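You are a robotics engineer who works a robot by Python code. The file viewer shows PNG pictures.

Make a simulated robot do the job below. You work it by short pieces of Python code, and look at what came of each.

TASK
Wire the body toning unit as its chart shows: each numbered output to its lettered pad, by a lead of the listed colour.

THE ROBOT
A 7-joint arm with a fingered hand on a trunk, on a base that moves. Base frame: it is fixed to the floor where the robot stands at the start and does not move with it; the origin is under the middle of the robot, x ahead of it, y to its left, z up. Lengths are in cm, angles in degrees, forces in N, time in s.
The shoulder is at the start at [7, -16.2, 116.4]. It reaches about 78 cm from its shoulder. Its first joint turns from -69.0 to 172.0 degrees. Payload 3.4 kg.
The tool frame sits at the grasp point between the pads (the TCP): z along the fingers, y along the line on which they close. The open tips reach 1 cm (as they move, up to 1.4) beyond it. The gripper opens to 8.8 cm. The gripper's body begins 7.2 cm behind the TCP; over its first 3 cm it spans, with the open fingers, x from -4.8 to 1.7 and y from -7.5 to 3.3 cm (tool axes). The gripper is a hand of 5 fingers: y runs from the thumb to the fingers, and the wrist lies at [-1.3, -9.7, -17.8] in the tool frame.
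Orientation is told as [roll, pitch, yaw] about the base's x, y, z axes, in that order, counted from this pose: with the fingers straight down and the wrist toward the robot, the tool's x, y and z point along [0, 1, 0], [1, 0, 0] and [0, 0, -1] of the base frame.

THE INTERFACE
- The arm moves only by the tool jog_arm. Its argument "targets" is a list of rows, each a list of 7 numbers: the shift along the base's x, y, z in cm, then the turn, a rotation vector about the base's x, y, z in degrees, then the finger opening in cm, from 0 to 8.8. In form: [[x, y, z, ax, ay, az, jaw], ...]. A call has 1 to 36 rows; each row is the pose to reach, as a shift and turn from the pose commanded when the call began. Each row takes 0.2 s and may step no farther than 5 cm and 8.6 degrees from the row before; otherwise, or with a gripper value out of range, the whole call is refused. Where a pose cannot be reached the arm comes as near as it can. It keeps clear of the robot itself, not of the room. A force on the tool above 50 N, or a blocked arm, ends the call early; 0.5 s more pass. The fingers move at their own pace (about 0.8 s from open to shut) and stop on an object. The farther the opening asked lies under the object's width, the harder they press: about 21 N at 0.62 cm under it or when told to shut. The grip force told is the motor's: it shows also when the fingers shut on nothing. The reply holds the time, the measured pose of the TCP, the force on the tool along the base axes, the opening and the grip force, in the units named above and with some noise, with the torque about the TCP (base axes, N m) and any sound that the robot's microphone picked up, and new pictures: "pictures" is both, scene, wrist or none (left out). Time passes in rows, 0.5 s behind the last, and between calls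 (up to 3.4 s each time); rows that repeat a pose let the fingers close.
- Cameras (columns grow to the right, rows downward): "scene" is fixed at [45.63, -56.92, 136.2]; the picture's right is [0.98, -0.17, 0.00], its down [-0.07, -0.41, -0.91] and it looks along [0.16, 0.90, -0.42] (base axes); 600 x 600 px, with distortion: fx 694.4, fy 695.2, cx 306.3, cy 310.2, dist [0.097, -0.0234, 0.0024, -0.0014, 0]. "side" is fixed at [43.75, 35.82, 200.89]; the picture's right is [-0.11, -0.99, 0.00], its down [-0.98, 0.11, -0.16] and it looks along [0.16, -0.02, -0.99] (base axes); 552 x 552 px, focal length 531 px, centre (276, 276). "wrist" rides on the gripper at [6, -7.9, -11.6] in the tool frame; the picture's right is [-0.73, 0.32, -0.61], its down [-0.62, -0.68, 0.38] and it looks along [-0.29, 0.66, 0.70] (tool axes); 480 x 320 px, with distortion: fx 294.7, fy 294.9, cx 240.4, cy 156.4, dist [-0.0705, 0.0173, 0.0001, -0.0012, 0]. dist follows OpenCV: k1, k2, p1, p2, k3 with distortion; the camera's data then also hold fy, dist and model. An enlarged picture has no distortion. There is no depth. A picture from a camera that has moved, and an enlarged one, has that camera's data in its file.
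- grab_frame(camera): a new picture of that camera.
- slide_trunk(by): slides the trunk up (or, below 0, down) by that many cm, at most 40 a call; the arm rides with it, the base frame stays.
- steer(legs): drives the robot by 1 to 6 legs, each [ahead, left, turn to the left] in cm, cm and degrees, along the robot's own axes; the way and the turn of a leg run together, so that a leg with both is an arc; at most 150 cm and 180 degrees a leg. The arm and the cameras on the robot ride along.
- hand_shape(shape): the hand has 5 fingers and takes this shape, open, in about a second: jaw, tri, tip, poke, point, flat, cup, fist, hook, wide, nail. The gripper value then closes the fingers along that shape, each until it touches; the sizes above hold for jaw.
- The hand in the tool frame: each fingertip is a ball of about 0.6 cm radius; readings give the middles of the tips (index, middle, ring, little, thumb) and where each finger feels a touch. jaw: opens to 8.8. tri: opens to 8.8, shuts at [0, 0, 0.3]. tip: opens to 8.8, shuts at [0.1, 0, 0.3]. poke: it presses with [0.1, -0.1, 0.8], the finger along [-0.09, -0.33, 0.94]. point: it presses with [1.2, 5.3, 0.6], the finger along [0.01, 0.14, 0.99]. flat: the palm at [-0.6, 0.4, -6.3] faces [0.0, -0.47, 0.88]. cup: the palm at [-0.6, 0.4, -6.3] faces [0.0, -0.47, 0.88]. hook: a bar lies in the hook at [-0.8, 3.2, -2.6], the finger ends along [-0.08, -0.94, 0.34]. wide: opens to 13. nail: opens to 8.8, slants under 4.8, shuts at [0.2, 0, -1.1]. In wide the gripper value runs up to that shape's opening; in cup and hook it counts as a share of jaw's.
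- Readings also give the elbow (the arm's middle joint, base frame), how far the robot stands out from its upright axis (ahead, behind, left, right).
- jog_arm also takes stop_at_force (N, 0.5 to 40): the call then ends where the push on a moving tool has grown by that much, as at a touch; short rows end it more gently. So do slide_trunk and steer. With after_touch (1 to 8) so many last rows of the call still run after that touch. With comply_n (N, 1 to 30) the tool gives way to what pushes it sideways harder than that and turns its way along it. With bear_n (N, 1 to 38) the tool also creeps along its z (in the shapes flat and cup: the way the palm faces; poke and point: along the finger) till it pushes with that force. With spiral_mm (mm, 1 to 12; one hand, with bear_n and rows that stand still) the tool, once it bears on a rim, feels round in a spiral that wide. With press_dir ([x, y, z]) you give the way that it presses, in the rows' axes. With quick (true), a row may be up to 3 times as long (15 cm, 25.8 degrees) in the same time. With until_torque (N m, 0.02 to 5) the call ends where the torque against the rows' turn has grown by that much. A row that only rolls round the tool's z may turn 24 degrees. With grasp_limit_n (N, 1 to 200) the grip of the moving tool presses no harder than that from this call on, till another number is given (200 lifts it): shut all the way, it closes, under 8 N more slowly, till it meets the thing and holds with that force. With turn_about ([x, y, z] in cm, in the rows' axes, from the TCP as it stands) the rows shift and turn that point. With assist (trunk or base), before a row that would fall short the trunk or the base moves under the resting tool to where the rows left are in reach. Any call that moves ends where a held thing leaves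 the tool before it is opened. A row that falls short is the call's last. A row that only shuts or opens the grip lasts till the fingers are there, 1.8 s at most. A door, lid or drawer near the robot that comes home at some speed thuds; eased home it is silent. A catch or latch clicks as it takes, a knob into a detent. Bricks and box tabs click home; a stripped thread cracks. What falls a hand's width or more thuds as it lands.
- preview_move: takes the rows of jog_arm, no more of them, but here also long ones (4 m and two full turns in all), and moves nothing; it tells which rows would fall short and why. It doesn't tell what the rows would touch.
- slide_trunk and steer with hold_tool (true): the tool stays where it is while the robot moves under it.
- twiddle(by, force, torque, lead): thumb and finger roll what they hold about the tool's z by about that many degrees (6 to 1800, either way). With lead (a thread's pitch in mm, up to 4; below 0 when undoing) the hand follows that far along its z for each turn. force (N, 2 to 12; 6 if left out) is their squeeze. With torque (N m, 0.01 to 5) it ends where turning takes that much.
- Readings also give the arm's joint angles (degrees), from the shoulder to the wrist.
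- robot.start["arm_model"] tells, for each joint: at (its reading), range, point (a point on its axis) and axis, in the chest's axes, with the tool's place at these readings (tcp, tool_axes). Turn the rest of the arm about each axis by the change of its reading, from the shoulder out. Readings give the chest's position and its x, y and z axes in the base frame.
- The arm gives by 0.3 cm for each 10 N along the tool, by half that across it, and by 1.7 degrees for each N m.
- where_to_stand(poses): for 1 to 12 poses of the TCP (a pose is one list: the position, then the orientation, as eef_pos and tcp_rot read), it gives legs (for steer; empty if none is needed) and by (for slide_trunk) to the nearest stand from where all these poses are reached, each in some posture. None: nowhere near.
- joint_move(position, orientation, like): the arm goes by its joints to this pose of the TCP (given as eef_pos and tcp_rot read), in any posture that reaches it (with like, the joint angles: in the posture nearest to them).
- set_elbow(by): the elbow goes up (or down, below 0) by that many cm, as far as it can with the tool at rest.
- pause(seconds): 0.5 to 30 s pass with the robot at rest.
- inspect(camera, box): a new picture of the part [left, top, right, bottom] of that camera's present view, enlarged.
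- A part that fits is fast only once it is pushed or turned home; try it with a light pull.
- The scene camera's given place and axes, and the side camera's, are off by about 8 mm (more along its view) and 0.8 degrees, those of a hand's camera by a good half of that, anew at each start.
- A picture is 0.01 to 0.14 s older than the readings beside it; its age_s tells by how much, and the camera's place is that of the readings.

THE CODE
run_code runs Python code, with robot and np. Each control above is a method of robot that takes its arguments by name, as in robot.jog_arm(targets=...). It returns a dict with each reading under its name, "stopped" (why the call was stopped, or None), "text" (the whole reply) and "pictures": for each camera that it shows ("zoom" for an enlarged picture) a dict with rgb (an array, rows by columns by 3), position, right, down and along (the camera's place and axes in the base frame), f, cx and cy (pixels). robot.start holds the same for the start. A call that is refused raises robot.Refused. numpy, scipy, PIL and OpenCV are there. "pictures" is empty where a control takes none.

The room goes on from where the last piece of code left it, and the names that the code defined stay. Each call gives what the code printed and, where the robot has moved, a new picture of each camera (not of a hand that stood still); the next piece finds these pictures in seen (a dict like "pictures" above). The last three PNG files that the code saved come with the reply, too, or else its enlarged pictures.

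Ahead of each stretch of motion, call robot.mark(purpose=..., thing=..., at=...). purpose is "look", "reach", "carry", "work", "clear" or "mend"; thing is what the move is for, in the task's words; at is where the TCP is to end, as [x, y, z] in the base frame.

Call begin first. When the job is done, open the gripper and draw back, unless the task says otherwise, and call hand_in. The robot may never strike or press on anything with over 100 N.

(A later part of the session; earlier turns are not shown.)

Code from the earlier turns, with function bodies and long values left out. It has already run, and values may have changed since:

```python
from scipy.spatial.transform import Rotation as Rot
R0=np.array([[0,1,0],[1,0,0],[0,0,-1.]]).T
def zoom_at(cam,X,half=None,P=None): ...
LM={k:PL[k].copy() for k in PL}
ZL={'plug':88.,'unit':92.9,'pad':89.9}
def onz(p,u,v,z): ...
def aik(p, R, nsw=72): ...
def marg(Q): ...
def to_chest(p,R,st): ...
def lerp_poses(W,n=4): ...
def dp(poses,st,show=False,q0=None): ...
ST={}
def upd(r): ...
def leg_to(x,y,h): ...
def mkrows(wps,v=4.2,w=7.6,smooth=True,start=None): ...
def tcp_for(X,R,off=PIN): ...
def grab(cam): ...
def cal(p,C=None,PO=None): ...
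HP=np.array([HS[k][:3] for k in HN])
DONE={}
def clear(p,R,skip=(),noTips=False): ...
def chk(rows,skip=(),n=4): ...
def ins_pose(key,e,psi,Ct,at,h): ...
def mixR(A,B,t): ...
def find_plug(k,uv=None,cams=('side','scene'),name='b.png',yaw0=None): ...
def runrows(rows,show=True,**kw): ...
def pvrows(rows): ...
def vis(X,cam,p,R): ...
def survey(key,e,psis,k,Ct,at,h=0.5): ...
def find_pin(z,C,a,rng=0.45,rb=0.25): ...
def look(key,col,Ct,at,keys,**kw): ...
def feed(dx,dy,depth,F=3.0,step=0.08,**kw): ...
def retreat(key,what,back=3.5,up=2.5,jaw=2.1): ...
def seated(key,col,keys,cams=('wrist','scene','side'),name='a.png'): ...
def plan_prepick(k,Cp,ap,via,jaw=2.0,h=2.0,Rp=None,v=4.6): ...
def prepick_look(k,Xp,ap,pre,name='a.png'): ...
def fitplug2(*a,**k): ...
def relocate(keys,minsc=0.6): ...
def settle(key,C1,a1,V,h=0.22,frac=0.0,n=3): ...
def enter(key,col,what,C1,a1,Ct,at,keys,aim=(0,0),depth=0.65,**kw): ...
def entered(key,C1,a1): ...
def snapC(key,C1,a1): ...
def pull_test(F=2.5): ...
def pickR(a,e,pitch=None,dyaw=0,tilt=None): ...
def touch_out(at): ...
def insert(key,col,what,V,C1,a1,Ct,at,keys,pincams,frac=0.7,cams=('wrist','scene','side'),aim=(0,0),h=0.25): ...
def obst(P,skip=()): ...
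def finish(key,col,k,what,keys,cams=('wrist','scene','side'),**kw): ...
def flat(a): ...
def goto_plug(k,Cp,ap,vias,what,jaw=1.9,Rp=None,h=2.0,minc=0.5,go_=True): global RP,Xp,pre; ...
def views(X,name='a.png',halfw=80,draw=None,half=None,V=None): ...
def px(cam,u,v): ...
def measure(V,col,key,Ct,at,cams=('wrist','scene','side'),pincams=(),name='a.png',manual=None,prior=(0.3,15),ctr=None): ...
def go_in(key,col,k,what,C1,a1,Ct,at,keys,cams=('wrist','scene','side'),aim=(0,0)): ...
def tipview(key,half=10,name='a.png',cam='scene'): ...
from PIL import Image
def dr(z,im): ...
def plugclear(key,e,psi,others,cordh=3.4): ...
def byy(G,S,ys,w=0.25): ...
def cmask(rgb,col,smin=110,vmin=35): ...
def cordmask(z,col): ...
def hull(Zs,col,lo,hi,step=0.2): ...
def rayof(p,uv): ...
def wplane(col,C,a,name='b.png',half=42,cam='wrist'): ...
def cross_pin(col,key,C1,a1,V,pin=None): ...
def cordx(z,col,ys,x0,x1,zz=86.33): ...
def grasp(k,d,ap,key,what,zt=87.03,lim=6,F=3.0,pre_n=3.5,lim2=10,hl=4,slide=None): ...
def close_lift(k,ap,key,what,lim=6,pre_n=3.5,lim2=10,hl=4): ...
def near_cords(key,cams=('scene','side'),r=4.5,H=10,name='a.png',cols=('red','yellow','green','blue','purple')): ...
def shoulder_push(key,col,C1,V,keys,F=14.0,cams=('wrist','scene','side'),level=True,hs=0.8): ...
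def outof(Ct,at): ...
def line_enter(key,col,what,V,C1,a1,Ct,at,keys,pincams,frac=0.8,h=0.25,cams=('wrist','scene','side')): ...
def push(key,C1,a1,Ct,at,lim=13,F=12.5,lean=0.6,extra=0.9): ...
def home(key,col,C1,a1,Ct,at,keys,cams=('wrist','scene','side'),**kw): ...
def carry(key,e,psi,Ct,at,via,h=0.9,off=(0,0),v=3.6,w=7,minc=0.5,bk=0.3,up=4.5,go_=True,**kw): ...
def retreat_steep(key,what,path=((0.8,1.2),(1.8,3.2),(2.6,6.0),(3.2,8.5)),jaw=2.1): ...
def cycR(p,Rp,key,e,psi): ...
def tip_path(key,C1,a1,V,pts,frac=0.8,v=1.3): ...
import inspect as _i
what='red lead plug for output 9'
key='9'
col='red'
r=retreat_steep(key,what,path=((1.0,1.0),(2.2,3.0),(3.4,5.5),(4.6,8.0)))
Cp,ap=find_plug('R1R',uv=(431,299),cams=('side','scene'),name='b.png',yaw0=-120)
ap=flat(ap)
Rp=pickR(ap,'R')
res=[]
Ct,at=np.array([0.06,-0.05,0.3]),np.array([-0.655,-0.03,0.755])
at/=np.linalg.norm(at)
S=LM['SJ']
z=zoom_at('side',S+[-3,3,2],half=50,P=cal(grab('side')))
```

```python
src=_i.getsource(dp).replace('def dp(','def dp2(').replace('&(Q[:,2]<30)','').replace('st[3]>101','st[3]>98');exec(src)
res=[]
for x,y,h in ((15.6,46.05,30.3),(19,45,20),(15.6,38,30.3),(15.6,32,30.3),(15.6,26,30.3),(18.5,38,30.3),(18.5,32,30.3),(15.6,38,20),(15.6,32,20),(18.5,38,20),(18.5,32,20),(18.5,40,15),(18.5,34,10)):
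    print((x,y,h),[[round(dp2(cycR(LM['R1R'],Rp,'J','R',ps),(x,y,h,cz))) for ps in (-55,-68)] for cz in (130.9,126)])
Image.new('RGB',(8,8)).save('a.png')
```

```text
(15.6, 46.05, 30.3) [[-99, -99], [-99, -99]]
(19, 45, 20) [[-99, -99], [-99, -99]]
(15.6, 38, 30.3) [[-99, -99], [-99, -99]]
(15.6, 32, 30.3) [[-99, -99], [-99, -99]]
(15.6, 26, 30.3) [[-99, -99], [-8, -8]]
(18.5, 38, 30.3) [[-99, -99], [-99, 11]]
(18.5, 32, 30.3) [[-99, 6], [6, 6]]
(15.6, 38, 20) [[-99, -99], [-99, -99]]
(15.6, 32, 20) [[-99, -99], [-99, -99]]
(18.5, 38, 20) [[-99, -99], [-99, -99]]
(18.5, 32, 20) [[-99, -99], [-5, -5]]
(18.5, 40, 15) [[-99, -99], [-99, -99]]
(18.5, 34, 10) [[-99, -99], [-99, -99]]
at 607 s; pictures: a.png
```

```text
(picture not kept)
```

```python
def rpy(R):return Rot.from_matrix(R@R0.T).as_euler('xyz',degrees=True)
print(rpy(ST['R']),ST['r']['tcp_rot'])
pp=tcp_for(LM['R1R'],Rp)
for ps in (-55,-68):
    pj,Rj=ins_pose('J','R',ps,Ct,at,-1.4)
    poses=[list(pp.round(1))+list(rpy(Rp).round(1)),list(pj.round(1))+list(rpy(Rj).round(1)),list((pj+[0,0,11]).round(1))+list(rpy(Rj).round(1))]
    poses=[[float(v) for v in p] for p in poses];print(poses);print(robot.where_to_stand(poses=poses)['text'])
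def one(p,R,st):
    Q,E,sw=aik(*to_chest(p,R,st),36)
    if len(Q)==0:return None
    m=marg(Q);i=m.argmax();return round(float(m[i])),Q[i].round().astype(int).tolist(),round(float(E[i,2]+st[3]))
pj,Rj=ins_pose('J','R',-62,Ct,at,-1.4)
for x,y,h in ((19,45,20),(15.6,32,30.3),(18.5,38,30.3),(18.5,32,30.3),(20,35,30.3),(18.5,35,40),(18.5,28,40),(18.5,32,20)):
  for cz in (130.9,124):
    st=(x,y,h,cz);print(st,'pick',one(pp,Rp,st),'J',one(pj,Rj,st))
Image.new('RGB',(8,8)).save('a.png')
```

```text
[-59.   -1.9  76.4] [-59.0, -1.9, 76.4]
[[53.4, 2.4, 87.1, -52.0, -1.0, -28.8], [94.4, 0.6, 90.6, 40.9, -1.7, -55.0], [94.4, 0.6, 101.6, 40.9, -1.7, -55.0]]
legs: [[-7.5, -22.5, 0.0], [0.0, 0.0, 15.0]]
by: -10.0
[[53.4, 2.4, 87.1, -52.0, -1.0, -28.8], [94.4, 0.7, 90.6, 40.9, -1.7, -68.0], [94.4, 0.7, 101.6, 40.9, -1.7, -68.0]]
legs: [[-7.5, -22.5, 0.0], [0.0, 0.0, 15.0]]
by: -10.0
(19, 45, 20, 130.9) pick (20, [-11, -3, 46, 103, -46, -57, 0], 100) J None
(19, 45, 20, 124) pick (17, [-5, -6, 54, 117, -40, -62, -20], 93) J None
(15.6, 32, 30.3, 130.9) pick (9, [-11, -8, 37, 107, -58, -72, 11], 100) J None
(15.6, 32, 30.3, 124) pick (10, [74, -13, 137, 121, 42, -20, -162], 113) J (32, [66, 60, -112, 34, 48, -15, 138], 116)
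(18.5, 38, 30.3, 130.9) pick (15, [-15, -8, 47, 109, -51, -63, 7], 101) J None
(18.5, 38, 30.3, 124) pick (15, [63, -8, 130, 123, 17, -28, -133], 108) J (34, [59, 68, -105, 36, 48, -10, 135], 116)
(18.5, 32, 30.3, 130.9) pick (11, [-15, -12, 38, 111, -58, -70, 12], 101) J (25, [43, 55, -75, 27, 25, -14, 139], 117)
(18.5, 32, 30.3, 124) pick (7, [73, -14, 140, 126, 41, -25, -157], 113) J (50, [29, 66, -42, 52, 25, -31, 122], 112)
(20, 35, 30.3, 130.9) pick (13, [-19, -10, 40, 112, -53, -68, 12], 101) J (27, [38, 59, -69, 29, 24, -12, 139], 117)
(20, 35, 30.3, 124) pick (10, [67, -11, 137, 127, 30, -29, -146], 110) J (51, [20, 68, -32, 53, 27, -29, 118], 112)
(18.5, 35, 40, 130.9) pick (12, [45, -11, 128, 111, 4, -17, -101], 108) J None
(18.5, 35, 40, 124) pick (16, [57, -6, 131, 125, 7, -28, -116], 106) J (45, [-1, 73, -17, 47, 34, -22, 119], 114)
(18.5, 28, 40, 130.9) pick (8, [59, -14, 139, 113, 53, -13, -155], 113) J (42, [10, 58, -14, 44, 11, -26, 124], 114)
(18.5, 28, 40, 124) pick (7, [67, -16, 137, 128, 23, -19, -131], 110) J (44, [-2, 69, -10, 62, 20, -37, 128], 112)
(18.5, 32, 20, 130.9) pick (10, [-12, -13, 28, 109, -63, -69, 11], 101) J None
(18.5, 32, 20, 124) pick (4, [-10, -13, 27, 123, -60, -77, -3], 94) J (44, [52, 54, -66, 46, 27, -31, 122], 113)
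at 607 s; pictures: scene, wrist, side, a.png
```

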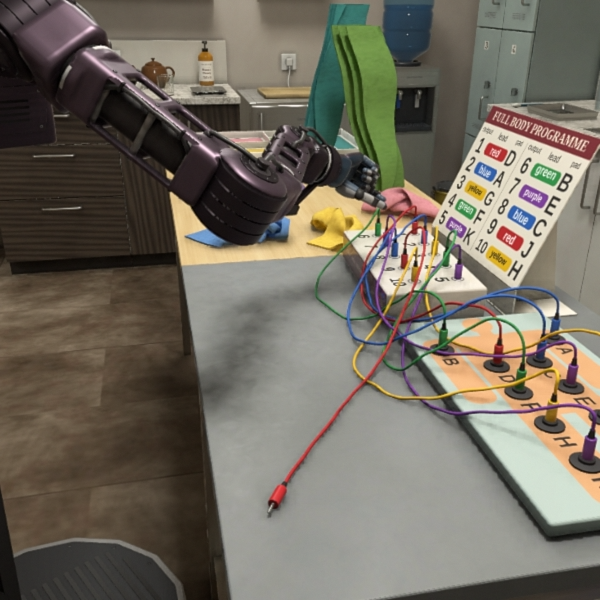

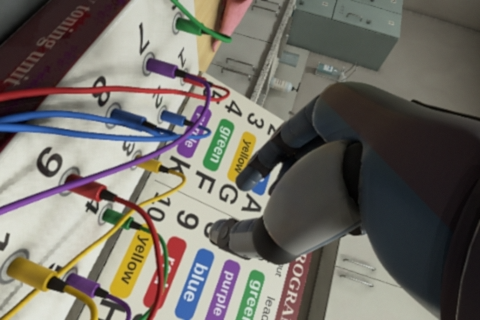

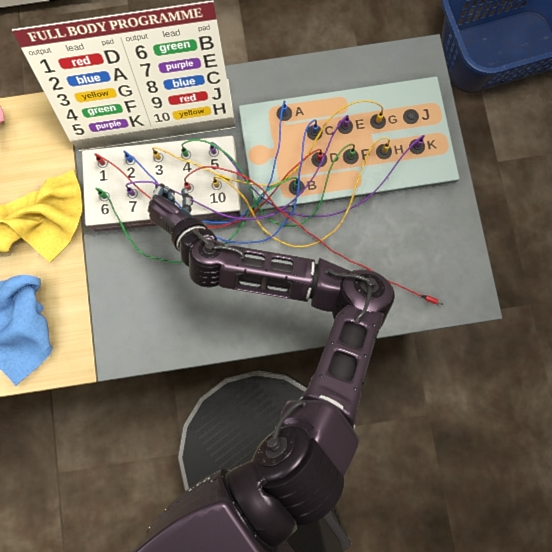

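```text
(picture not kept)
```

```python
res=[]
pj,Rj=ins_pose('J','R',-66,Ct,at,-1.9)
path=lerp_poses([(pp,Rp),(pp+[0,0,5],Rp),(np.array([68,4,101.]),mixR(Rp,Rj,0.45)),(np.array([88,1,103.]),mixR(Rp,Rj,0.95)),(pj+[0,0,7],Rj),(pj,Rj)])
for x in (17.5,19.5):
  for y in (37,33,29):
    for h in (30.3,38,46):
      print((x,y,h),[round(dp2(path,(x,y,h,cz))) for cz in (130.9,127,123)])
print(robot.start['arm_model'])
Image.new('RGB',(8,8)).save('a.png')
```

```text
(17.5, 37, 30.3) [-99, -99, 12]
(17.5, 37, 38) [-99, -99, 11]
(17.5, 37, 46) [-99, -99, 12]
(17.5, 33, 30.3) [-99, 8, 9]
(17.5, 33, 38) [-99, 13, 8]
(17.5, 33, 46) [-99, 14, 8]
(17.5, 29, 30.3) [-1, 2, 1]
(17.5, 29, 38) [8, 7, 6]
(17.5, 29, 46) [11, 10, 5]
(19.5, 37, 30.3) [-99, 12, 8]
(19.5, 37, 38) [-99, 13, 8]
(19.5, 37, 46) [-99, 14, 8]
(19.5, 33, 30.3) [7, 7, 6]
(19.5, 33, 38) [9, 10, 5]
(19.5, 33, 46) [12, 10, 4]
(19.5, 29, 30.3) [-2, 1, 2]
(19.5, 29, 38) [7, 7, 3]
(19.5, 29, 46) [9, 7, 2]
{'at': [127.09, 28.38, -112.74, 135.47, 73.42, -74.29, 109.52], 'range': [[-66.0, 170.0], [-23.0, 147.0], [-147.0, 147.0], [2.0, 144.0], [-164.0, 164.0], [-81.0, 81.0], [-172.0, 172.0]], 'point': [[6.93, -9.37, 0.02], [6.93, -16.02, 0.02], [13.43, -20.42, 4.95], [30.26, -28.37, 16.32], [32.08, -20.09, 13.87], [30.46, -3.99, 6.58], [33.78, -3.99, 2.19]], 'axis': [[0.0, -1.0, 0.0012], [0.6035, -0.001, -0.7973], [0.7015, -0.4746, 0.5316], [-0.4102, 0.3411, 0.8458], [-0.0915, 0.9074, -0.4102], [0.7527, 0.3327, 0.5681], [0.6029, -0.0015, -0.7978]], 'slides': [False, False, False, False, False, False, False], 'tcp': [40.18, -2.75, -11.19], 'tool_axes': [[0.0021, 1.0, -0.0003], [1.0, -0.0021, 0.0013], [0.0013, -0.0003, -1.0]]}
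at 607 s; pictures: a.png
```

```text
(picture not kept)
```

```python
what='red lead plug for pad J'
Sd=grab('side');print([onz(Sd,*u,86.2).round(1) for u in ((97,381),(300,350),(501,318))])
print('lowest hand point',(ST['p']+HP@ST['R'].T)[:,2].min(),'cam',grab('wrist')['position'])
print(round(dp2(path,(18.5,34,40,127))),leg_to(18.5,34,40))
robot.mark(purpose='reach',thing=what,at=pp.round(1).tolist())
r=robot.steer(legs=[leg_to(18.5,34,40)],stop_at_force=15) if False else robot.steer(legs=[leg_to(18.5,34,40)])
upd(r);print(r['stopped'],ST['base'],ST['p'],r['tcp_rot'],r['ft_force'])
for vias in ([((72,34,106),0.3),((60,14,102),0.75)],):
    Rp=pickR(ap,'R');pre4=tcp_for(np.r_[Cp[:2],ZL['plug']]+[0,0,6],Rp)
    wp=[(np.array(p,float),mixR(ST['R'],Rp,t),1.9) for p,t in vias]+[(pre4-ap*0.8+[0,0,2.5],Rp,1.9),(pre4,Rp,1.9,2.2)]
    rows=mkrows(wp,v=4.6);print(robot.preview_move(targets=rows)['text'][:400]);chk(rows)
Image.new('RGB',(8,8)).save('a.png')
```

```text
[array([44. , 75.3, 86.2]), array([45.7, 31.6, 86.2]), array([ 47.7, -12.2,  86.2])]
lowest hand point 103.73017115348259 cam [ 63.37  47.83 104.51]
13 [-4.57, -11.54, 9.7]
None [18.62 33.86 40.1 ] [ 78.78  50.75 103.89] [-58.9, -1.9, 86.2] [-0.5, -0.7, -0.2]
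would fall short: row 14, 15, 16, 17, 18 (row 14: the arm would meet the robot's body; short by 3.9 cm and 8.0 degrees; another posture of the arm reaches the last pose; with assist the robot looks for a place from which the rows are in reach)
fingertips at the last pose, as now bent (base frame): [[54.7, 1.4, 93.0], [54.3, 5.0, 96.2], [53.9, 4.9, 97.7], [53.8, 4.7, 98.8], [51.6, 3.1, 93.0]]
clearance [(6.0, 'table', 'tTip', 17), (6.1, 'R1R', 'iTip', 17), (8.46, 'plug10', 'tTip', 0), (8.91, 'plug9', 'iTip', 0)]
at 608 s; pictures: scene, wrist, side, a.png
```

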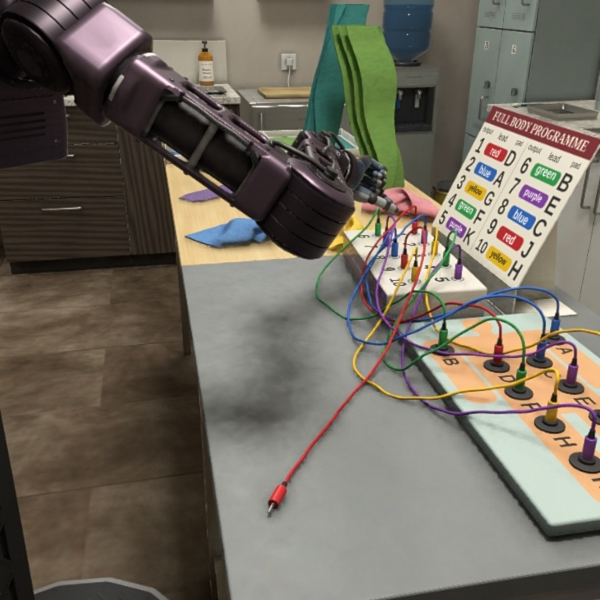

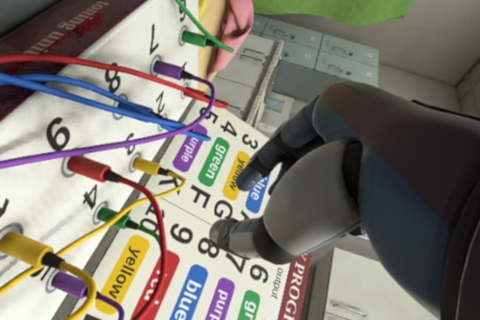

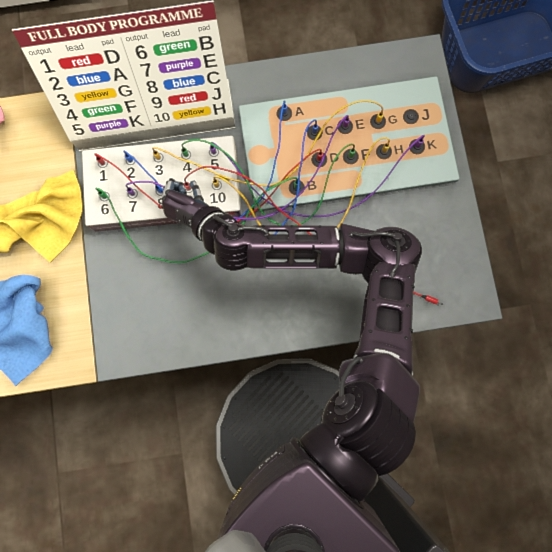

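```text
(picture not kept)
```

```python
st=(*ST['base'],ST['r']['chest position'][2])
for cz in (st[3],127):
    s_=(*st[:3],cz);Q,E,sw=aik(*to_chest(pp,Rp,s_),36);m=marg(Q);print('chest',cz)
    for q,e,s2,mm in zip(Q,E,sw,m):
        if mm>-2:print(q.round().astype(int),'elbow(chest)',e.round(),'z',round(e[2]+cz),round(mm))
def tryv(vias,h=6,Rp_=None):
    Rp_=Rp if Rp_ is None else Rp_
    pre4=tcp_for(np.r_[Cp[:2],ZL['plug']]+[0,0,h],Rp_)
    wp=[(np.array(p,float),mixR(ST['R'],Rp_,t),1.9) for p,t in vias]+[(pre4-ap*0.8+[0,0,2.5],Rp_,1.9),(pre4,Rp_,1.9,2.2)]
    rows=mkrows(wp,v=4.6);print(vias,h,len(rows),robot.preview_move(targets=rows)['text'].split('\n')[0][:170]);return rows
for h in (6,0):
  for vias in ([((72,34,106),0.3),((60,14,102),0.75)],[((76,30,106),0.1),((68,6,102),0.4)],[((72,34,106),0.6),((60,14,102),1.0)],[((76,25,106),0.5),((68,-2,100),0.9)]):
    tryv(vias,h)
Image.new('RGB',(8,8)).save('a.png')
```

```text
chest 130.87
[-27  -3  39 112 -46 -78  21] elbow(chest) [ -5. -16. -29.] z 102 3
[-22  -9  46 112 -50 -72  15] elbow(chest) [ -3. -13. -29.] z 102 9
[-16 -14  54 112 -52 -65   9] elbow(chest) [  0. -11. -30.] z 101 9
[ -9 -18  62 112 -54 -58   3] elbow(chest) [  3.  -9. -30.] z 101 5
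[ -2 -21  71 112 -55 -51  -3] elbow(chest) [  7.  -8. -30.] z 101 2
[  6 -23  81 112 -55 -43 -10] elbow(chest) [ 11.  -7. -29.] z 102 0
[ 15 -23  90 112 -53 -36 -19] elbow(chest) [ 14.  -6. -29.] z 102 0
[ 23 -23 100 112 -49 -29 -29] elbow(chest) [ 18.  -7. -27.] z 103 0
[ 31 -21 109 112 -41 -23 -43] elbow(chest) [ 21.  -8. -26.] z 105 2
[ 38 -18 118 112 -26 -18 -64] elbow(chest) [ 24.  -9. -25.] z 106 5
[ 45 -13 126 112  -2 -16 -94] elbow(chest) [ 27. -11. -23.] z 108 10
[  51   -9  134  112   23  -17 -125] elbow(chest) [ 30. -13. -21.] z 110 13
[  56   -3  141  112   39  -22 -147] elbow(chest) [ 31. -16. -19.] z 112 6
[  60    3  148  112   48  -28 -162] elbow(chest) [ 32. -19. -17.] z 114 -1
[ -27   -3   39  112  134   78 -159] elbow(chest) [ -5. -16. -29.] z 102 3
[ -22   -9   46  112  130   72 -165] elbow(chest) [ -3. -13. -29.] z 102 7
[ -16  -14   54  112  128   65 -171] elbow(chest) [  0. -11. -30.] z 101 1
[  6 -23  81 112 125  43 170] elbow(chest) [ 11.  -7. -29.] z 102 0
[ 15 -23  90 112 127  36 161] elbow(chest) [ 14.  -6. -29.] z 102 0
[ 23 -23 100 112 131  29 151] elbow(chest) [ 18.  -7. -27.] z 103 0
[ 31 -21 109 112 139  23 137] elbow(chest) [ 21.  -8. -26.] z 105 2
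[ 38 -18 118 112 154  18 116] elbow(chest) [ 24.  -9. -25.] z 106 5
[  51   -9  134  112 -157   17   55] elbow(chest) [ 30. -13. -21.] z 110 7
[  56   -3  141  112 -141   22   33] elbow(chest) [ 31. -16. -19.] z 112 6
[  60    3  148  112 -132   28   18] elbow(chest) [ 32. -19. -17.] z 114 -1
chest 127
[-22  -8  47 120 -47 -77   8] elbow(chest) [ -3. -14. -29.] z 98 4
[-16 -14  54 120 -49 -70   2] elbow(chest) [  0. -11. -30.] z 97 9
[ -9 -18  62 120 -50 -63  -5] elbow(chest) [  3.  -9. -30.] z 97 5
[ -1 -21  71 120 -50 -56 -12] elbow(chest) [  7.  -8. -30.] z 97 2
[  7 -23  80 120 -50 -49 -19] elbow(chest) [ 11.  -7. -29.] z 98 0
[ 16 -24  89 120 -48 -42 -28] elbow(chest) [ 15.  -6. -28.] z 99 -1
[ 24 -23  99 120 -43 -35 -38] elbow(chest) [ 19.  -6. -27.] z 100 0
[ 33 -21 108 120 -36 -29 -51] elbow(chest) [ 22.  -7. -26.] z 101 2
[ 41 -18 117 120 -24 -25 -69] elbow(chest) [ 26.  -9. -24.] z 103 5
[ 48 -14 125 120  -7 -22 -91] elbow(chest) [ 28. -11. -22.] z 105 9
[  54   -9  132  120   11  -22 -116] elbow(chest) [ 31. -13. -20.] z 107 14
[  60   -3  139  120   27  -26 -137] elbow(chest) [ 33. -16. -17.] z 110 8
[  65    3  145  120   38  -31 -154] elbow(chest) [ 34. -19. -15.] z 112 2
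[ -22   -8   47  120  133   77 -172] elbow(chest) [ -3. -14. -29.] z 98 0
[ -1 -21  71 120 130  56 168] elbow(chest) [  7.  -8. -30.] z 97 2
[  7 -23  80 120 130  49 161] elbow(chest) [ 11.  -7. -29.] z 98 0
[ 16 -24  89 120 132  42 152] elbow(chest) [ 15.  -6. -28.] z 99 -1
[ 24 -23  99 120 137  35 142] elbow(chest) [ 19.  -6. -27.] z 100 0
[ 33 -21 108 120 144  29 129] elbow(chest) [ 22.  -7. -26.] z 101 2
[ 41 -18 117 120 156  25 111] elbow(chest) [ 26.  -9. -24.] z 103 5
[  60   -3  139  120 -153   26   43] elbow(chest) [ 33. -16. -17.] z 110 8
[  65    3  145  120 -142   31   26] elbow(chest) [ 34. -19. -15.] z 112 2
[((72, 34, 106), 0.3), ((60, 14, 102), 0.75)] 6 18 would fall short: row 14, 15, 16, 17, 18 (row 14: the arm would meet the robot's body; short by 3.9 cm and 8.0 degrees; another posture of the arm reaches the last pose; 
[((76, 30, 106), 0.1), ((68, 6, 102), 0.4)] 6 22 would fall short: row 18, 19, 20, 21, 22 (row 18: the arm would meet the robot's body; short by 0.8 cm and 4.0 degrees; another posture of the arm reaches the last pose; 
[((72, 34, 106), 0.6), ((60, 14, 102), 1.0)] 6 21 would fall short: row 10, 11, 12, 13, 14, 15, 16, 17, 18, 19, 20, 21 (row 10: the arm would meet the robot's body; short by 1.3 cm and 3.0 degrees; another posture of the
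[((76, 25, 106), 0.5), ((68, -2, 100), 0.9)] 6 20 would fall short: row 19, 20 (row 19: the arm would meet the robot's body; short by 0.5 cm and 0.0 degrees; another posture of the arm reaches the last pose; with assist 
[((72, 34, 106), 0.3), ((60, 14, 102), 0.75)] 0 18 would fall short: row 13, 14, 15, 16, 17, 18 (row 13: the arm would meet the robot's body; short by 2.8 cm and 5.0 degrees; the last pose is in reach with the trunk moved
[((76, 30, 106), 0.1), ((68, 6, 102), 0.4)] 0 22 would fall short: row 19, 20, 21, 22 (row 19: the arm would meet the robot's body; short by 1.0 cm and 3.0 degrees; the last pose is in reach with the trunk moved by 5.0 
[((72, 34, 106), 0.6), ((60, 14, 102), 1.0)] 0 22 would fall short: row 10, 11, 12, 13, 14, 15, 16, 17, 18, 19, 20, 21, 22 (row 10: the arm would meet the robot's body; short by 1.1 cm and 3.0 degrees; the last pose is i
[((76, 25, 106), 0.5), ((68, -2, 100), 0.9)] 0 20 would fall short: row 19, 20 (row 19: the arm would meet the robot's body; short by 1.6 cm and 1.0 degrees; the last pose is in reach with the trunk moved by 5.0 cm; with
at 608 s; pictures: scene, wrist, side, a.png
```

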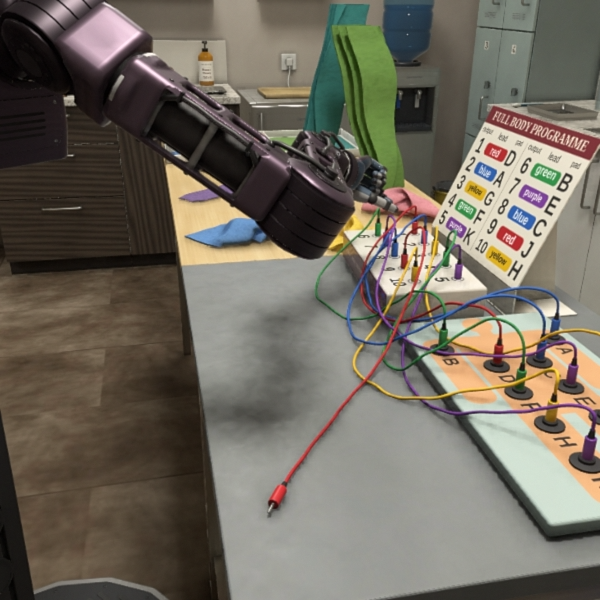

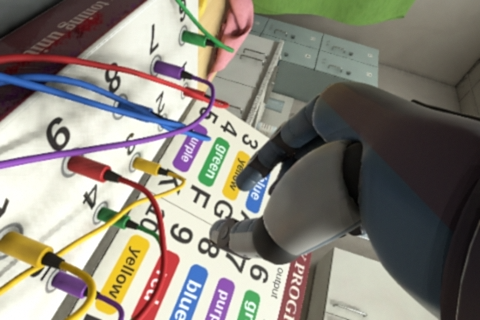

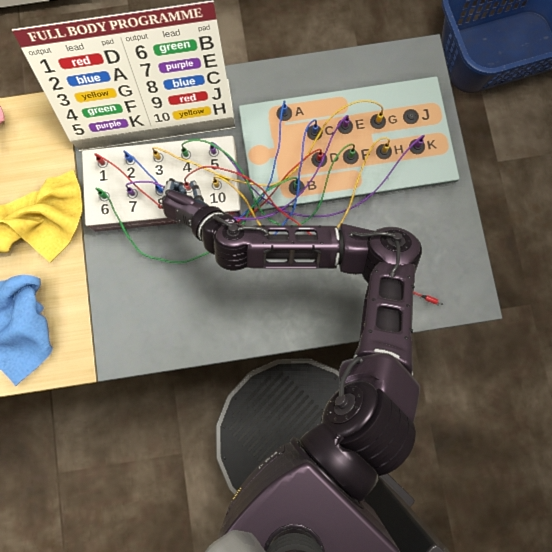

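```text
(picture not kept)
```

```python
for up in (3,5,7,9):
  for vias in ([((74,32,107),0.3),((62,10,102),0.7)],[((76,25,107),0.5),((64,2,99),0.9)]):
    v2=[((p[0],p[1],p[2]-up),t) for p,t in vias];print('trunk +',up,end=' ');tryv(v2,-0.6-up)
Image.new('RGB',(8,8)).save('a.png')
```

```text
trunk + 3 [((74, 32, 104), 0.3), ((62, 10, 99), 0.7)] -3.6 18 would fall short: row 15, 16 (row 15: the arm would meet the robot's body; short by 1.5 cm and 3.0 degrees; another posture of the arm reaches the last pose; with assist 
trunk + 3 [((76, 25, 104), 0.5), ((64, 2, 96), 0.9)] -3.6 19 would fall short: row 18, 19 (row 18: the arm would meet the robot's body; short by 2.0 cm and 1.0 degrees; another posture of the arm reaches the last pose; with assist 
trunk + 5 [((74, 32, 102), 0.3), ((62, 10, 97), 0.7)] -5.6 18 every row is in reach
trunk + 5 [((76, 25, 102), 0.5), ((64, 2, 94), 0.9)] -5.6 19 would fall short: row 17, 18, 19 (row 17: the arm would meet the robot's body; short by 0.9 cm and 1.0 degrees; another posture of the arm reaches the last pose; with ass
trunk + 7 [((74, 32, 100), 0.3), ((62, 10, 95), 0.7)] -7.6 18 every row is in reach
trunk + 7 [((76, 25, 100), 0.5), ((64, 2, 92), 0.9)] -7.6 19 every row is in reach
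trunk + 9 [((74, 32, 98), 0.3), ((62, 10, 93), 0.7)] -9.6 18 every row is in reach
trunk + 9 [((76, 25, 98), 0.5), ((64, 2, 90), 0.9)] -9.6 19 every row is in reach
at 608 s; pictures: scene, wrist, side, a.png
```

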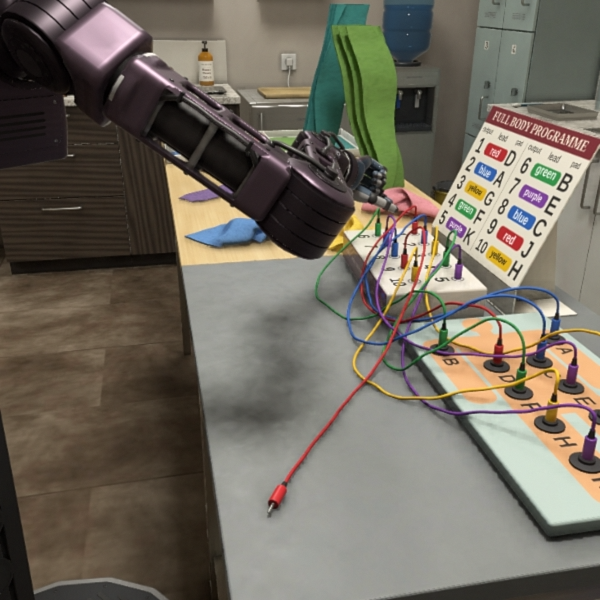

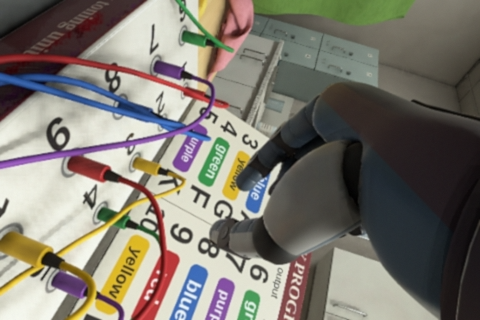

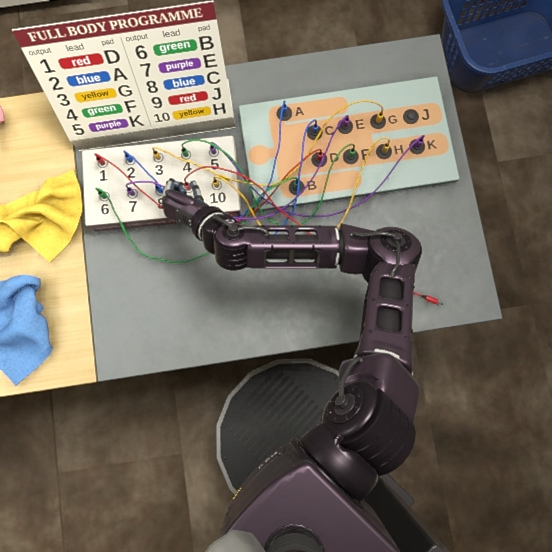

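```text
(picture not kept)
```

```python
def absrows(poses,jaw=1.9):
    return [[float(v) for v in np.r_[p-ST['p'],np.degrees(Rot.from_matrix(R@ST['R'].T).as_rotvec()),jaw]] for p,R in poses]
for up in (7,8,9):
  for czf in (127,125):
    u=np.array([0,0,up]);dn=np.array([0,0,130.87-czf])
    seq=[(np.array([74,32,108.])-u,mixR(ST['R'],Rp,0.3)),(np.array([62,10,101.])-u,mixR(ST['R'],Rp,0.7)),(pp+[0.5,0.9,6]-u,Rp),(pp+[0,0,-0.5]-u,Rp),(pp+[0,0,3.5]-u,Rp),
         (np.array([68,3,100.])-u,mixR(Rp,Rj,0.4)),(np.array([85,1,104.])-u,mixR(Rp,Rj,0.9)),(pj+[0,0,2.8]+dn,Rj),(pj+[0.5,0,-0.7]+dn,Rj)]
    print(up,czf,robot.preview_move(targets=absrows(seq))['text'].split('\n')[0][:220])
Image.new('RGB',(8,8)).save('a.png')
```

```text
7 127 would fall short: row 3 (row 3: the arm would meet the robot's body; short by 2.8 cm and 7.0 degrees; another posture of the arm reaches the last pose; with assist the robot looks for a place from which the rows are in r
7 125 would fall short: row 3 (row 3: the arm would meet the robot's body; short by 2.8 cm and 7.0 degrees; another posture of the arm reaches the last pose; with assist the robot looks for a place from which the rows are in r
8 127 would fall short: row 3 (row 3: the arm would meet the robot's body; short by 1.6 cm and 4.0 degrees; another posture of the arm reaches the last pose; with assist the robot looks for a place from which the rows are in r
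8 125 would fall short: row 3 (row 3: the arm would meet the robot's body; short by 1.6 cm and 4.0 degrees; another posture of the arm reaches the last pose; with assist the robot looks for a place from which the rows are in r
9 127 would fall short: row 3 (row 3: the arm would meet the robot's body; short by 0.4 cm and 1.0 degrees; another posture of the arm reaches the last pose; with assist the robot looks for a place from which the rows are in r
9 125 would fall short: row 3 (row 3: the arm would meet the robot's body; short by 0.4 cm and 1.0 degrees; another posture of the arm reaches the last pose; with assist the robot looks for a place from which the rows are in r
at 608 s; pictures: scene, wrist, side, a.png
```

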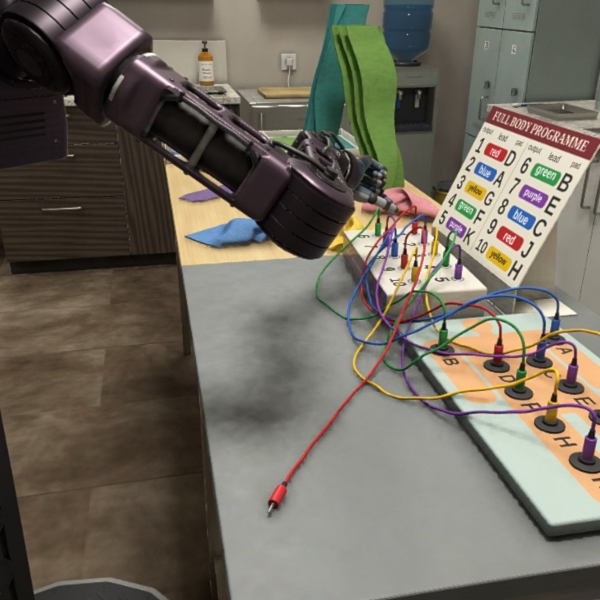

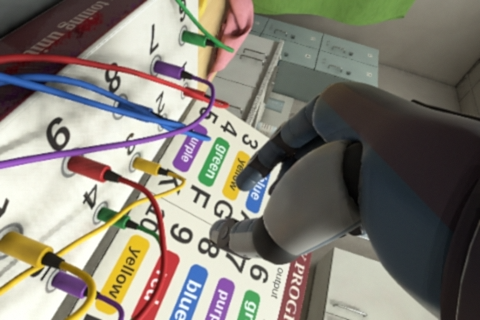

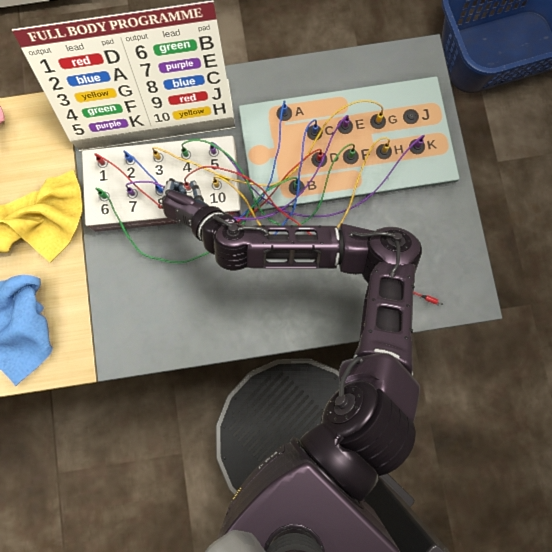

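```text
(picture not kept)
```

```python
up=10;u=np.array([0,0,up]);dn=np.array([0,0,130.87-127])
seq=[(np.array([74,32,109.])-u,mixR(ST['R'],Rp,0.3)),(np.array([62,11,100.])-u,mixR(ST['R'],Rp,0.7)),(pp+[0.5,0.9,6]-u,Rp),(pp+[0,0,-0.5]-u,Rp),(pp+[0,0,4]-u,Rp),
     (np.array([68,3,100.])-u,mixR(Rp,Rj,0.4)),(np.array([85,1,105.])-u,mixR(Rp,Rj,0.9)),(pj+[0,0,2.8]+dn,Rj),(pj+[0.5,0,-0.7]+dn,Rj)]
t=robot.preview_move(targets=absrows(seq))['text'];print(t[:200])
if 'every row is in reach' in t:
    robot.mark(purpose='reach',thing=what,at=pp.round(1).tolist())
    r=robot.slide_trunk(by=10);upd(r);print(r['stopped'],ST['p'],r['chest position'])
    d=goto_plug('R1R',Cp,ap,[[((73,31,108),0.3),((62,11,99.5),0.7)],[((74,28,108),0.3),((64,8,99),0.7)],[((76,25,107),0.5),((64,2,98),0.9)]],what)
else: Image.new('RGB',(8,8)).save('a.png')
```

```text
every row is in reach
fingertips at the last pose, as now bent (base frame): [[95.7, -0.7, 93.2], [91.8, -0.2, 95.9], [90.3, -0.5, 95.5], [89.3, -1.0, 95.2], [94.2, 2.5, 93.1]]
None [ 78.73  50.8  113.89] [18.59, 33.85, 140.82]
clearance [(2.0, 'table', 'tTip', 18), (15.25, 'plugB', 'iTip', 5), (15.42, 'plug10', 'iTip', 1), (16.57, 'plug9', 'iTip', 0)]
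via [((73, 31, 108), 0.3), ((62, 11, 99.5), 0.7)] 19 rows; at pick [(0.69, 'table', 'iDIP'), (9.0, 'board', 'iTip'), (9.0, 'chart', 'iTip')]
t 615.2 pos [53.27, 2.41, 88.99] rot [-52.1, -1.0, -28.7] F [-0.1, -0.1, 0.4] T [0.0, 0.02, 0.0] gap 1.91 grip 0.0 stop None
   tips [0.01, 1.59, 0.39] [0.0, -1.53, 0.25] q [-25.8, 1.7, 32.0, 91.9, -49.3, -73.4, 38.9] elbow [27.24, 16.68, 111.9] base [18.62, 33.85, 40.1] chest 140.76
   >> joints allow a turn about the tool's z of: [80.0, -150.0]
cam tool [53.35  2.42 89.  ] reading [53.27  2.41 88.99] to go [ 0.07 -0.05  0.15]
at 615 s; pictures: scene, wrist, side, a.png
```

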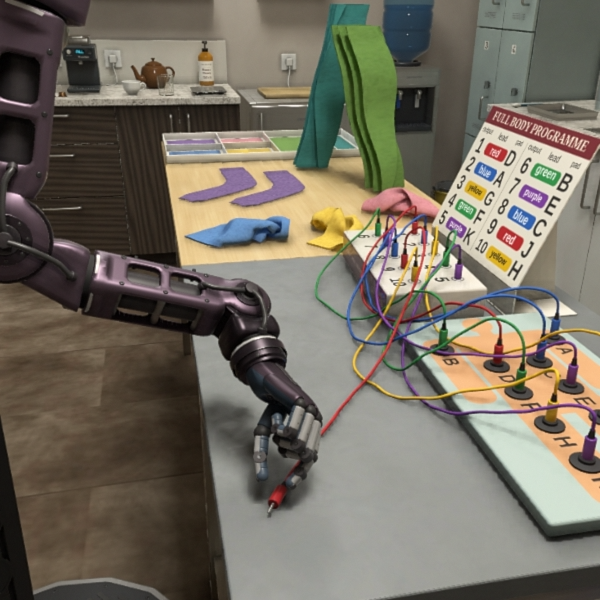

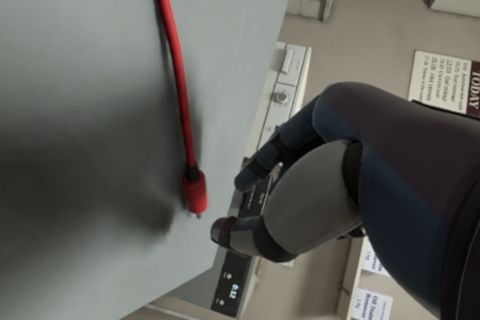

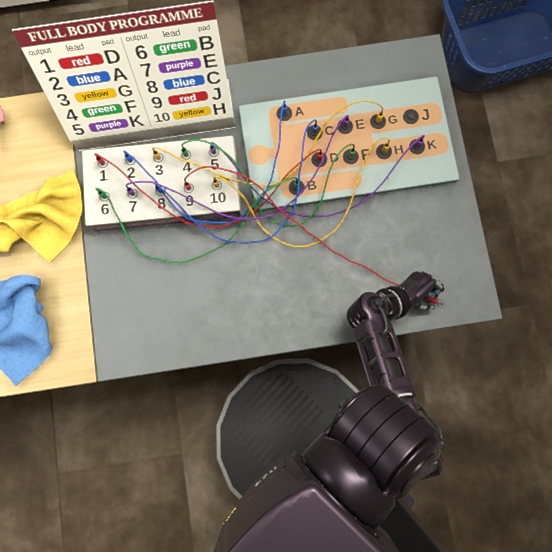

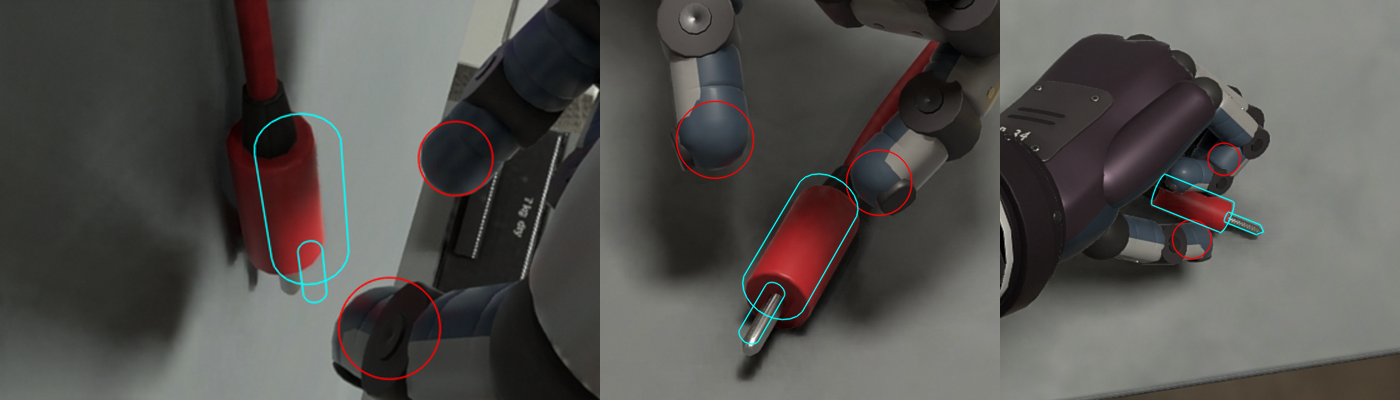

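```python
o=grasp('R1R',d,ap,'J',what,zt=86.85,lim2=8,hl=3.5)
if o: Ct,at=o; print(Ct,at,outof(Ct,at)); survey('J','R',[-58,-62,-66,-70],'R1R',Ct,at)
```

```text
t 618.5 pos [53.54, 2.34, 86.95] rot [-52.1, -1.0, -28.8] F [-0.3, 1.2, 2.0] T [0.01, 0.0, 0.01] gap 1.88 grip 0.0 stop stopped in row 14: the force on the tool changed by as much as was asked; the commanded pose now lies on the row's line, as far along as the tool got
   tips [0.01, 1.59, 0.39] [-0.12, -1.72, 0.16] q [-23.4, 2.6, 31.5, 84.6, -51.1, -70.6, 42.9] elbow [28.52, 17.64, 111.56] base [18.62, 33.85, 40.1] chest 140.76
   >> touch: [[0.2, 1.71, 0.99], -, -, -, [0.22, -1.99, 1.0]]
   >> joints allow a turn about the tool's z of: [70.0, -150.0]
   >> stopped in row 14: the force on the tool changed by as much as was asked; the commanded pose now lies on the row's line, as far along as the tool got
t 619.8 pos [53.51, 2.29, 86.91] rot [-52.2, -1.3, -28.8] F [2.3, -1.6, 4.6] T [-0.04, -0.06, 0.01] gap 0.67 grip 5.6 stop None
   tips [-0.04, 1.03, 0.44] [-0.04, -0.98, 0.23] q [-23.5, 2.5, 31.5, 84.7, -51.3, -70.5, 43.2] elbow [28.54, 17.25, 111.52] base [18.62, 33.85, 40.1] chest 140.76
   >> mean force: [1.51, -0.19, 5.35]
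   >> touch: [[0.14, 0.96, 0.69], -, -, -, [0.0, -0.59, 0.19]]
   >> joints allow a turn about the tool's z of: [70.0, -150.0]
span 2.02 touch out 0.33
t 621.3 pos [53.41, 2.2, 90.15] rot [-52.0, -1.2, -28.6] F [0.2, 0.6, 0.3] T [-0.02, -0.02, 0.01] gap 0.26 grip 3.2 stop None
   tips [0.2, 0.92, 0.49] [0.04, -1.18, 0.3] q [-26.3, 1.5, 32.8, 94.6, -48.5, -74.1, 36.7] elbow [26.79, 17.19, 112.09] base [18.62, 33.85, 40.1] chest 140.76
   >> touch: [[0.09, 0.45, 0.4], -, -, -, [0.0, -0.7, 0.26]]
   >> joints allow a turn about the tool's z of: [90.0, -150.0]
touch out -0.22
fit red [53.25  2.01 89.93] [-0.466 -0.884  0.041] pts [51, 86, 61] cost/pt 0.68
in hand [-0.   -0.08  0.37] [-0.647  0.016  0.763] phi -40.3 along 0.06 out -0.11 span 2.11
[-0.00347046 -0.0834024   0.36841454] [-0.64668898  0.01552021  0.76259588] -0.11135059146582148
-58 margin -99 scene tip/base -0.49 -0.67 side tip/top -1.74 -0.49 [(1.78, 'plugK', 'then'), (2.18, 'board', 'lPIP')]
-62 margin -99 scene tip/base -0.12 -0.56 side tip/top -1.56 -0.33 [(1.87, 'plugK', 'then'), (2.18, 'board', 'lPIP')]
-66 margin -99 scene tip/base 0.05 -0.57 side tip/top -1.28 -0.01 [(1.75, 'plugK', 'pa1'), (2.18, 'board', 'lPIP')]
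-70 margin -99 scene tip/base -0.11 -0.61 side tip/top -0.91 0.33 [(1.41, 'plugK', 'pa1'), (2.18, 'board', 'lPIP')]
at 621 s; pictures: scene, wrist, side, a.png
```

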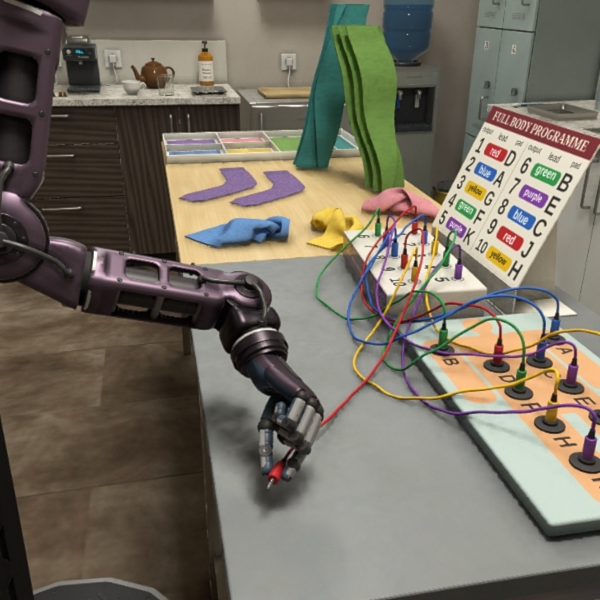

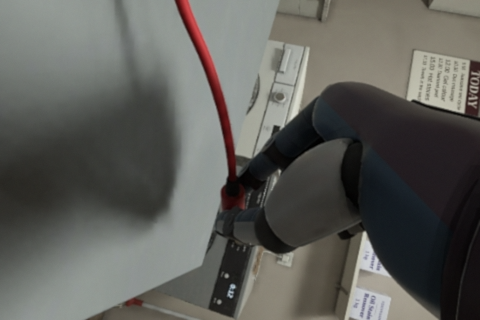

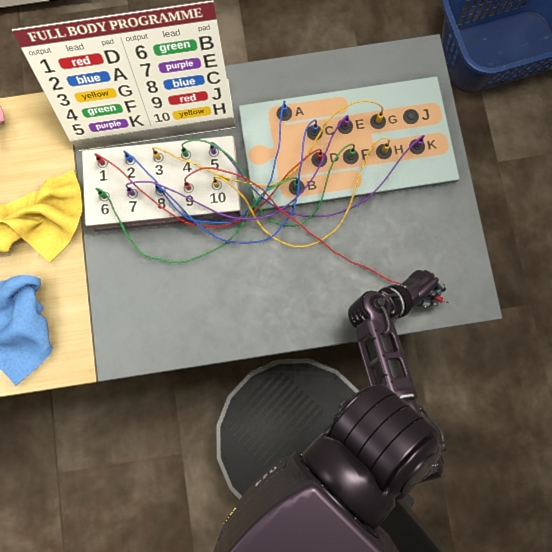

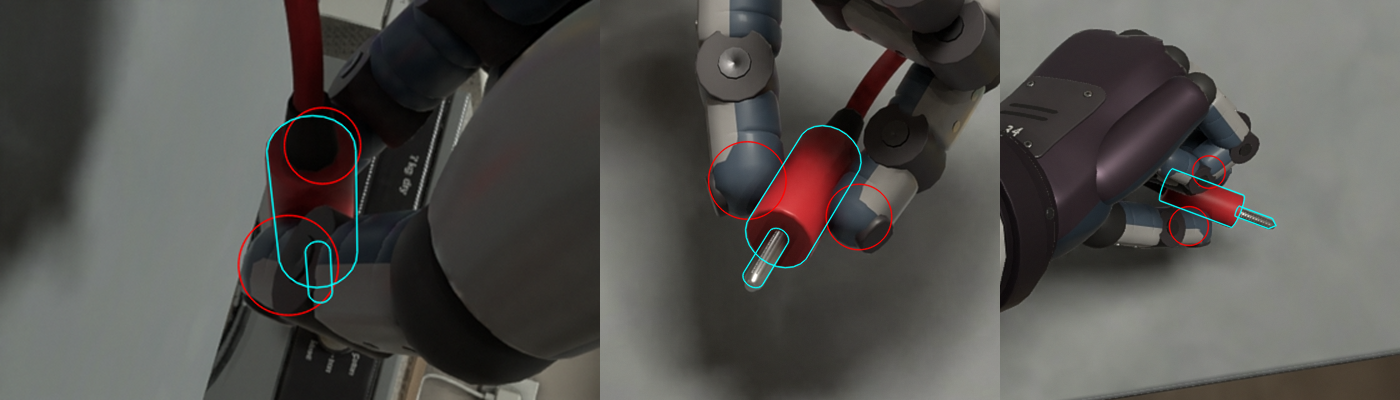

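```python
key='J';col='red';keys=['J'];Ct0,at0=Ct.copy(),at.copy()
ph,Rh=ins_pose('J','R',-70,Ct,at,1.6);top=ph+[0,0,13.0]
wp=[(np.array([66,3,98.5]),mixR(ST['R'],Rh,0.4),0),(np.array([84,1.5,105.]),mixR(ST['R'],Rh,0.88),0),(top,Rh,0,2.0)]
rows=mkrows(wp,v=3.6,w=7);c=chk(rows,skip=(key,));print(top,clear(ph,Rh,skip=(key,))[:3])
if c>1 and pvrows(rows):
    runrows(rows)
    V=views(ST['p']+ST['R']@(Ct+at*1.0),name=None)
    C1,a1,Ct,at=measure(V,col,key,Ct0,at0,cams=('wrist','side'),prior=(0.15,4),name='a.png')
else: Image.new('RGB',(8,8)).save('a.png')
```

```text
clearance [(4.39, 'table', 'tTip', 0), (11.27, 'plugK', 'iTip', 11), (12.23, 'plugH', 'tTip', 12), (12.97, 'board', 'tTip', 8)]
[ 94.3959591    0.65523686 106.7350635 ] [(1.97, 'plugK', 'lDIP'), (4.71, 'board', 'tTip'), (4.91, 'plugG', 'tIP')]
19 rows ok
t 626.5 pos [94.49, 0.9, 106.82] rot [40.3, 1.0, -69.6] F [-0.5, -0.5, -0.4] T [0.01, -0.01, 0.0] gap 0.34 grip 3.6 stop None
   tips [-0.02, 0.84, 0.43] [0.07, -1.05, 0.34] q [24.1, 37.3, 60.3, 52.0, -6.7, -43.4, 57.9] elbow [55.72, 17.32, 120.44] base [18.62, 33.85, 40.1] chest 140.74
   >> touch: [[-0.03, 0.61, 0.39], -, -, -, [-0.01, -0.71, 0.28]]
   >> joints allow a turn about the tool's z of: [40.0, -30.0]
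fit pts [51, 47] cost 4.3 wrist shift [0.02 0.02 0.02] tip sd [0.154 0.139 0.108]
in hand [ 0.03 -0.1   0.32] [-0.663  0.023  0.748] phi -41.6 along/out -0.06 -0.04 
   tilt 1.4 TIP-hole [ 0.03  0.12 14.76] centre-hole [ 0.08  0.16 17.45] {}
at 627 s; pictures: scene, wrist, side, a.png
```

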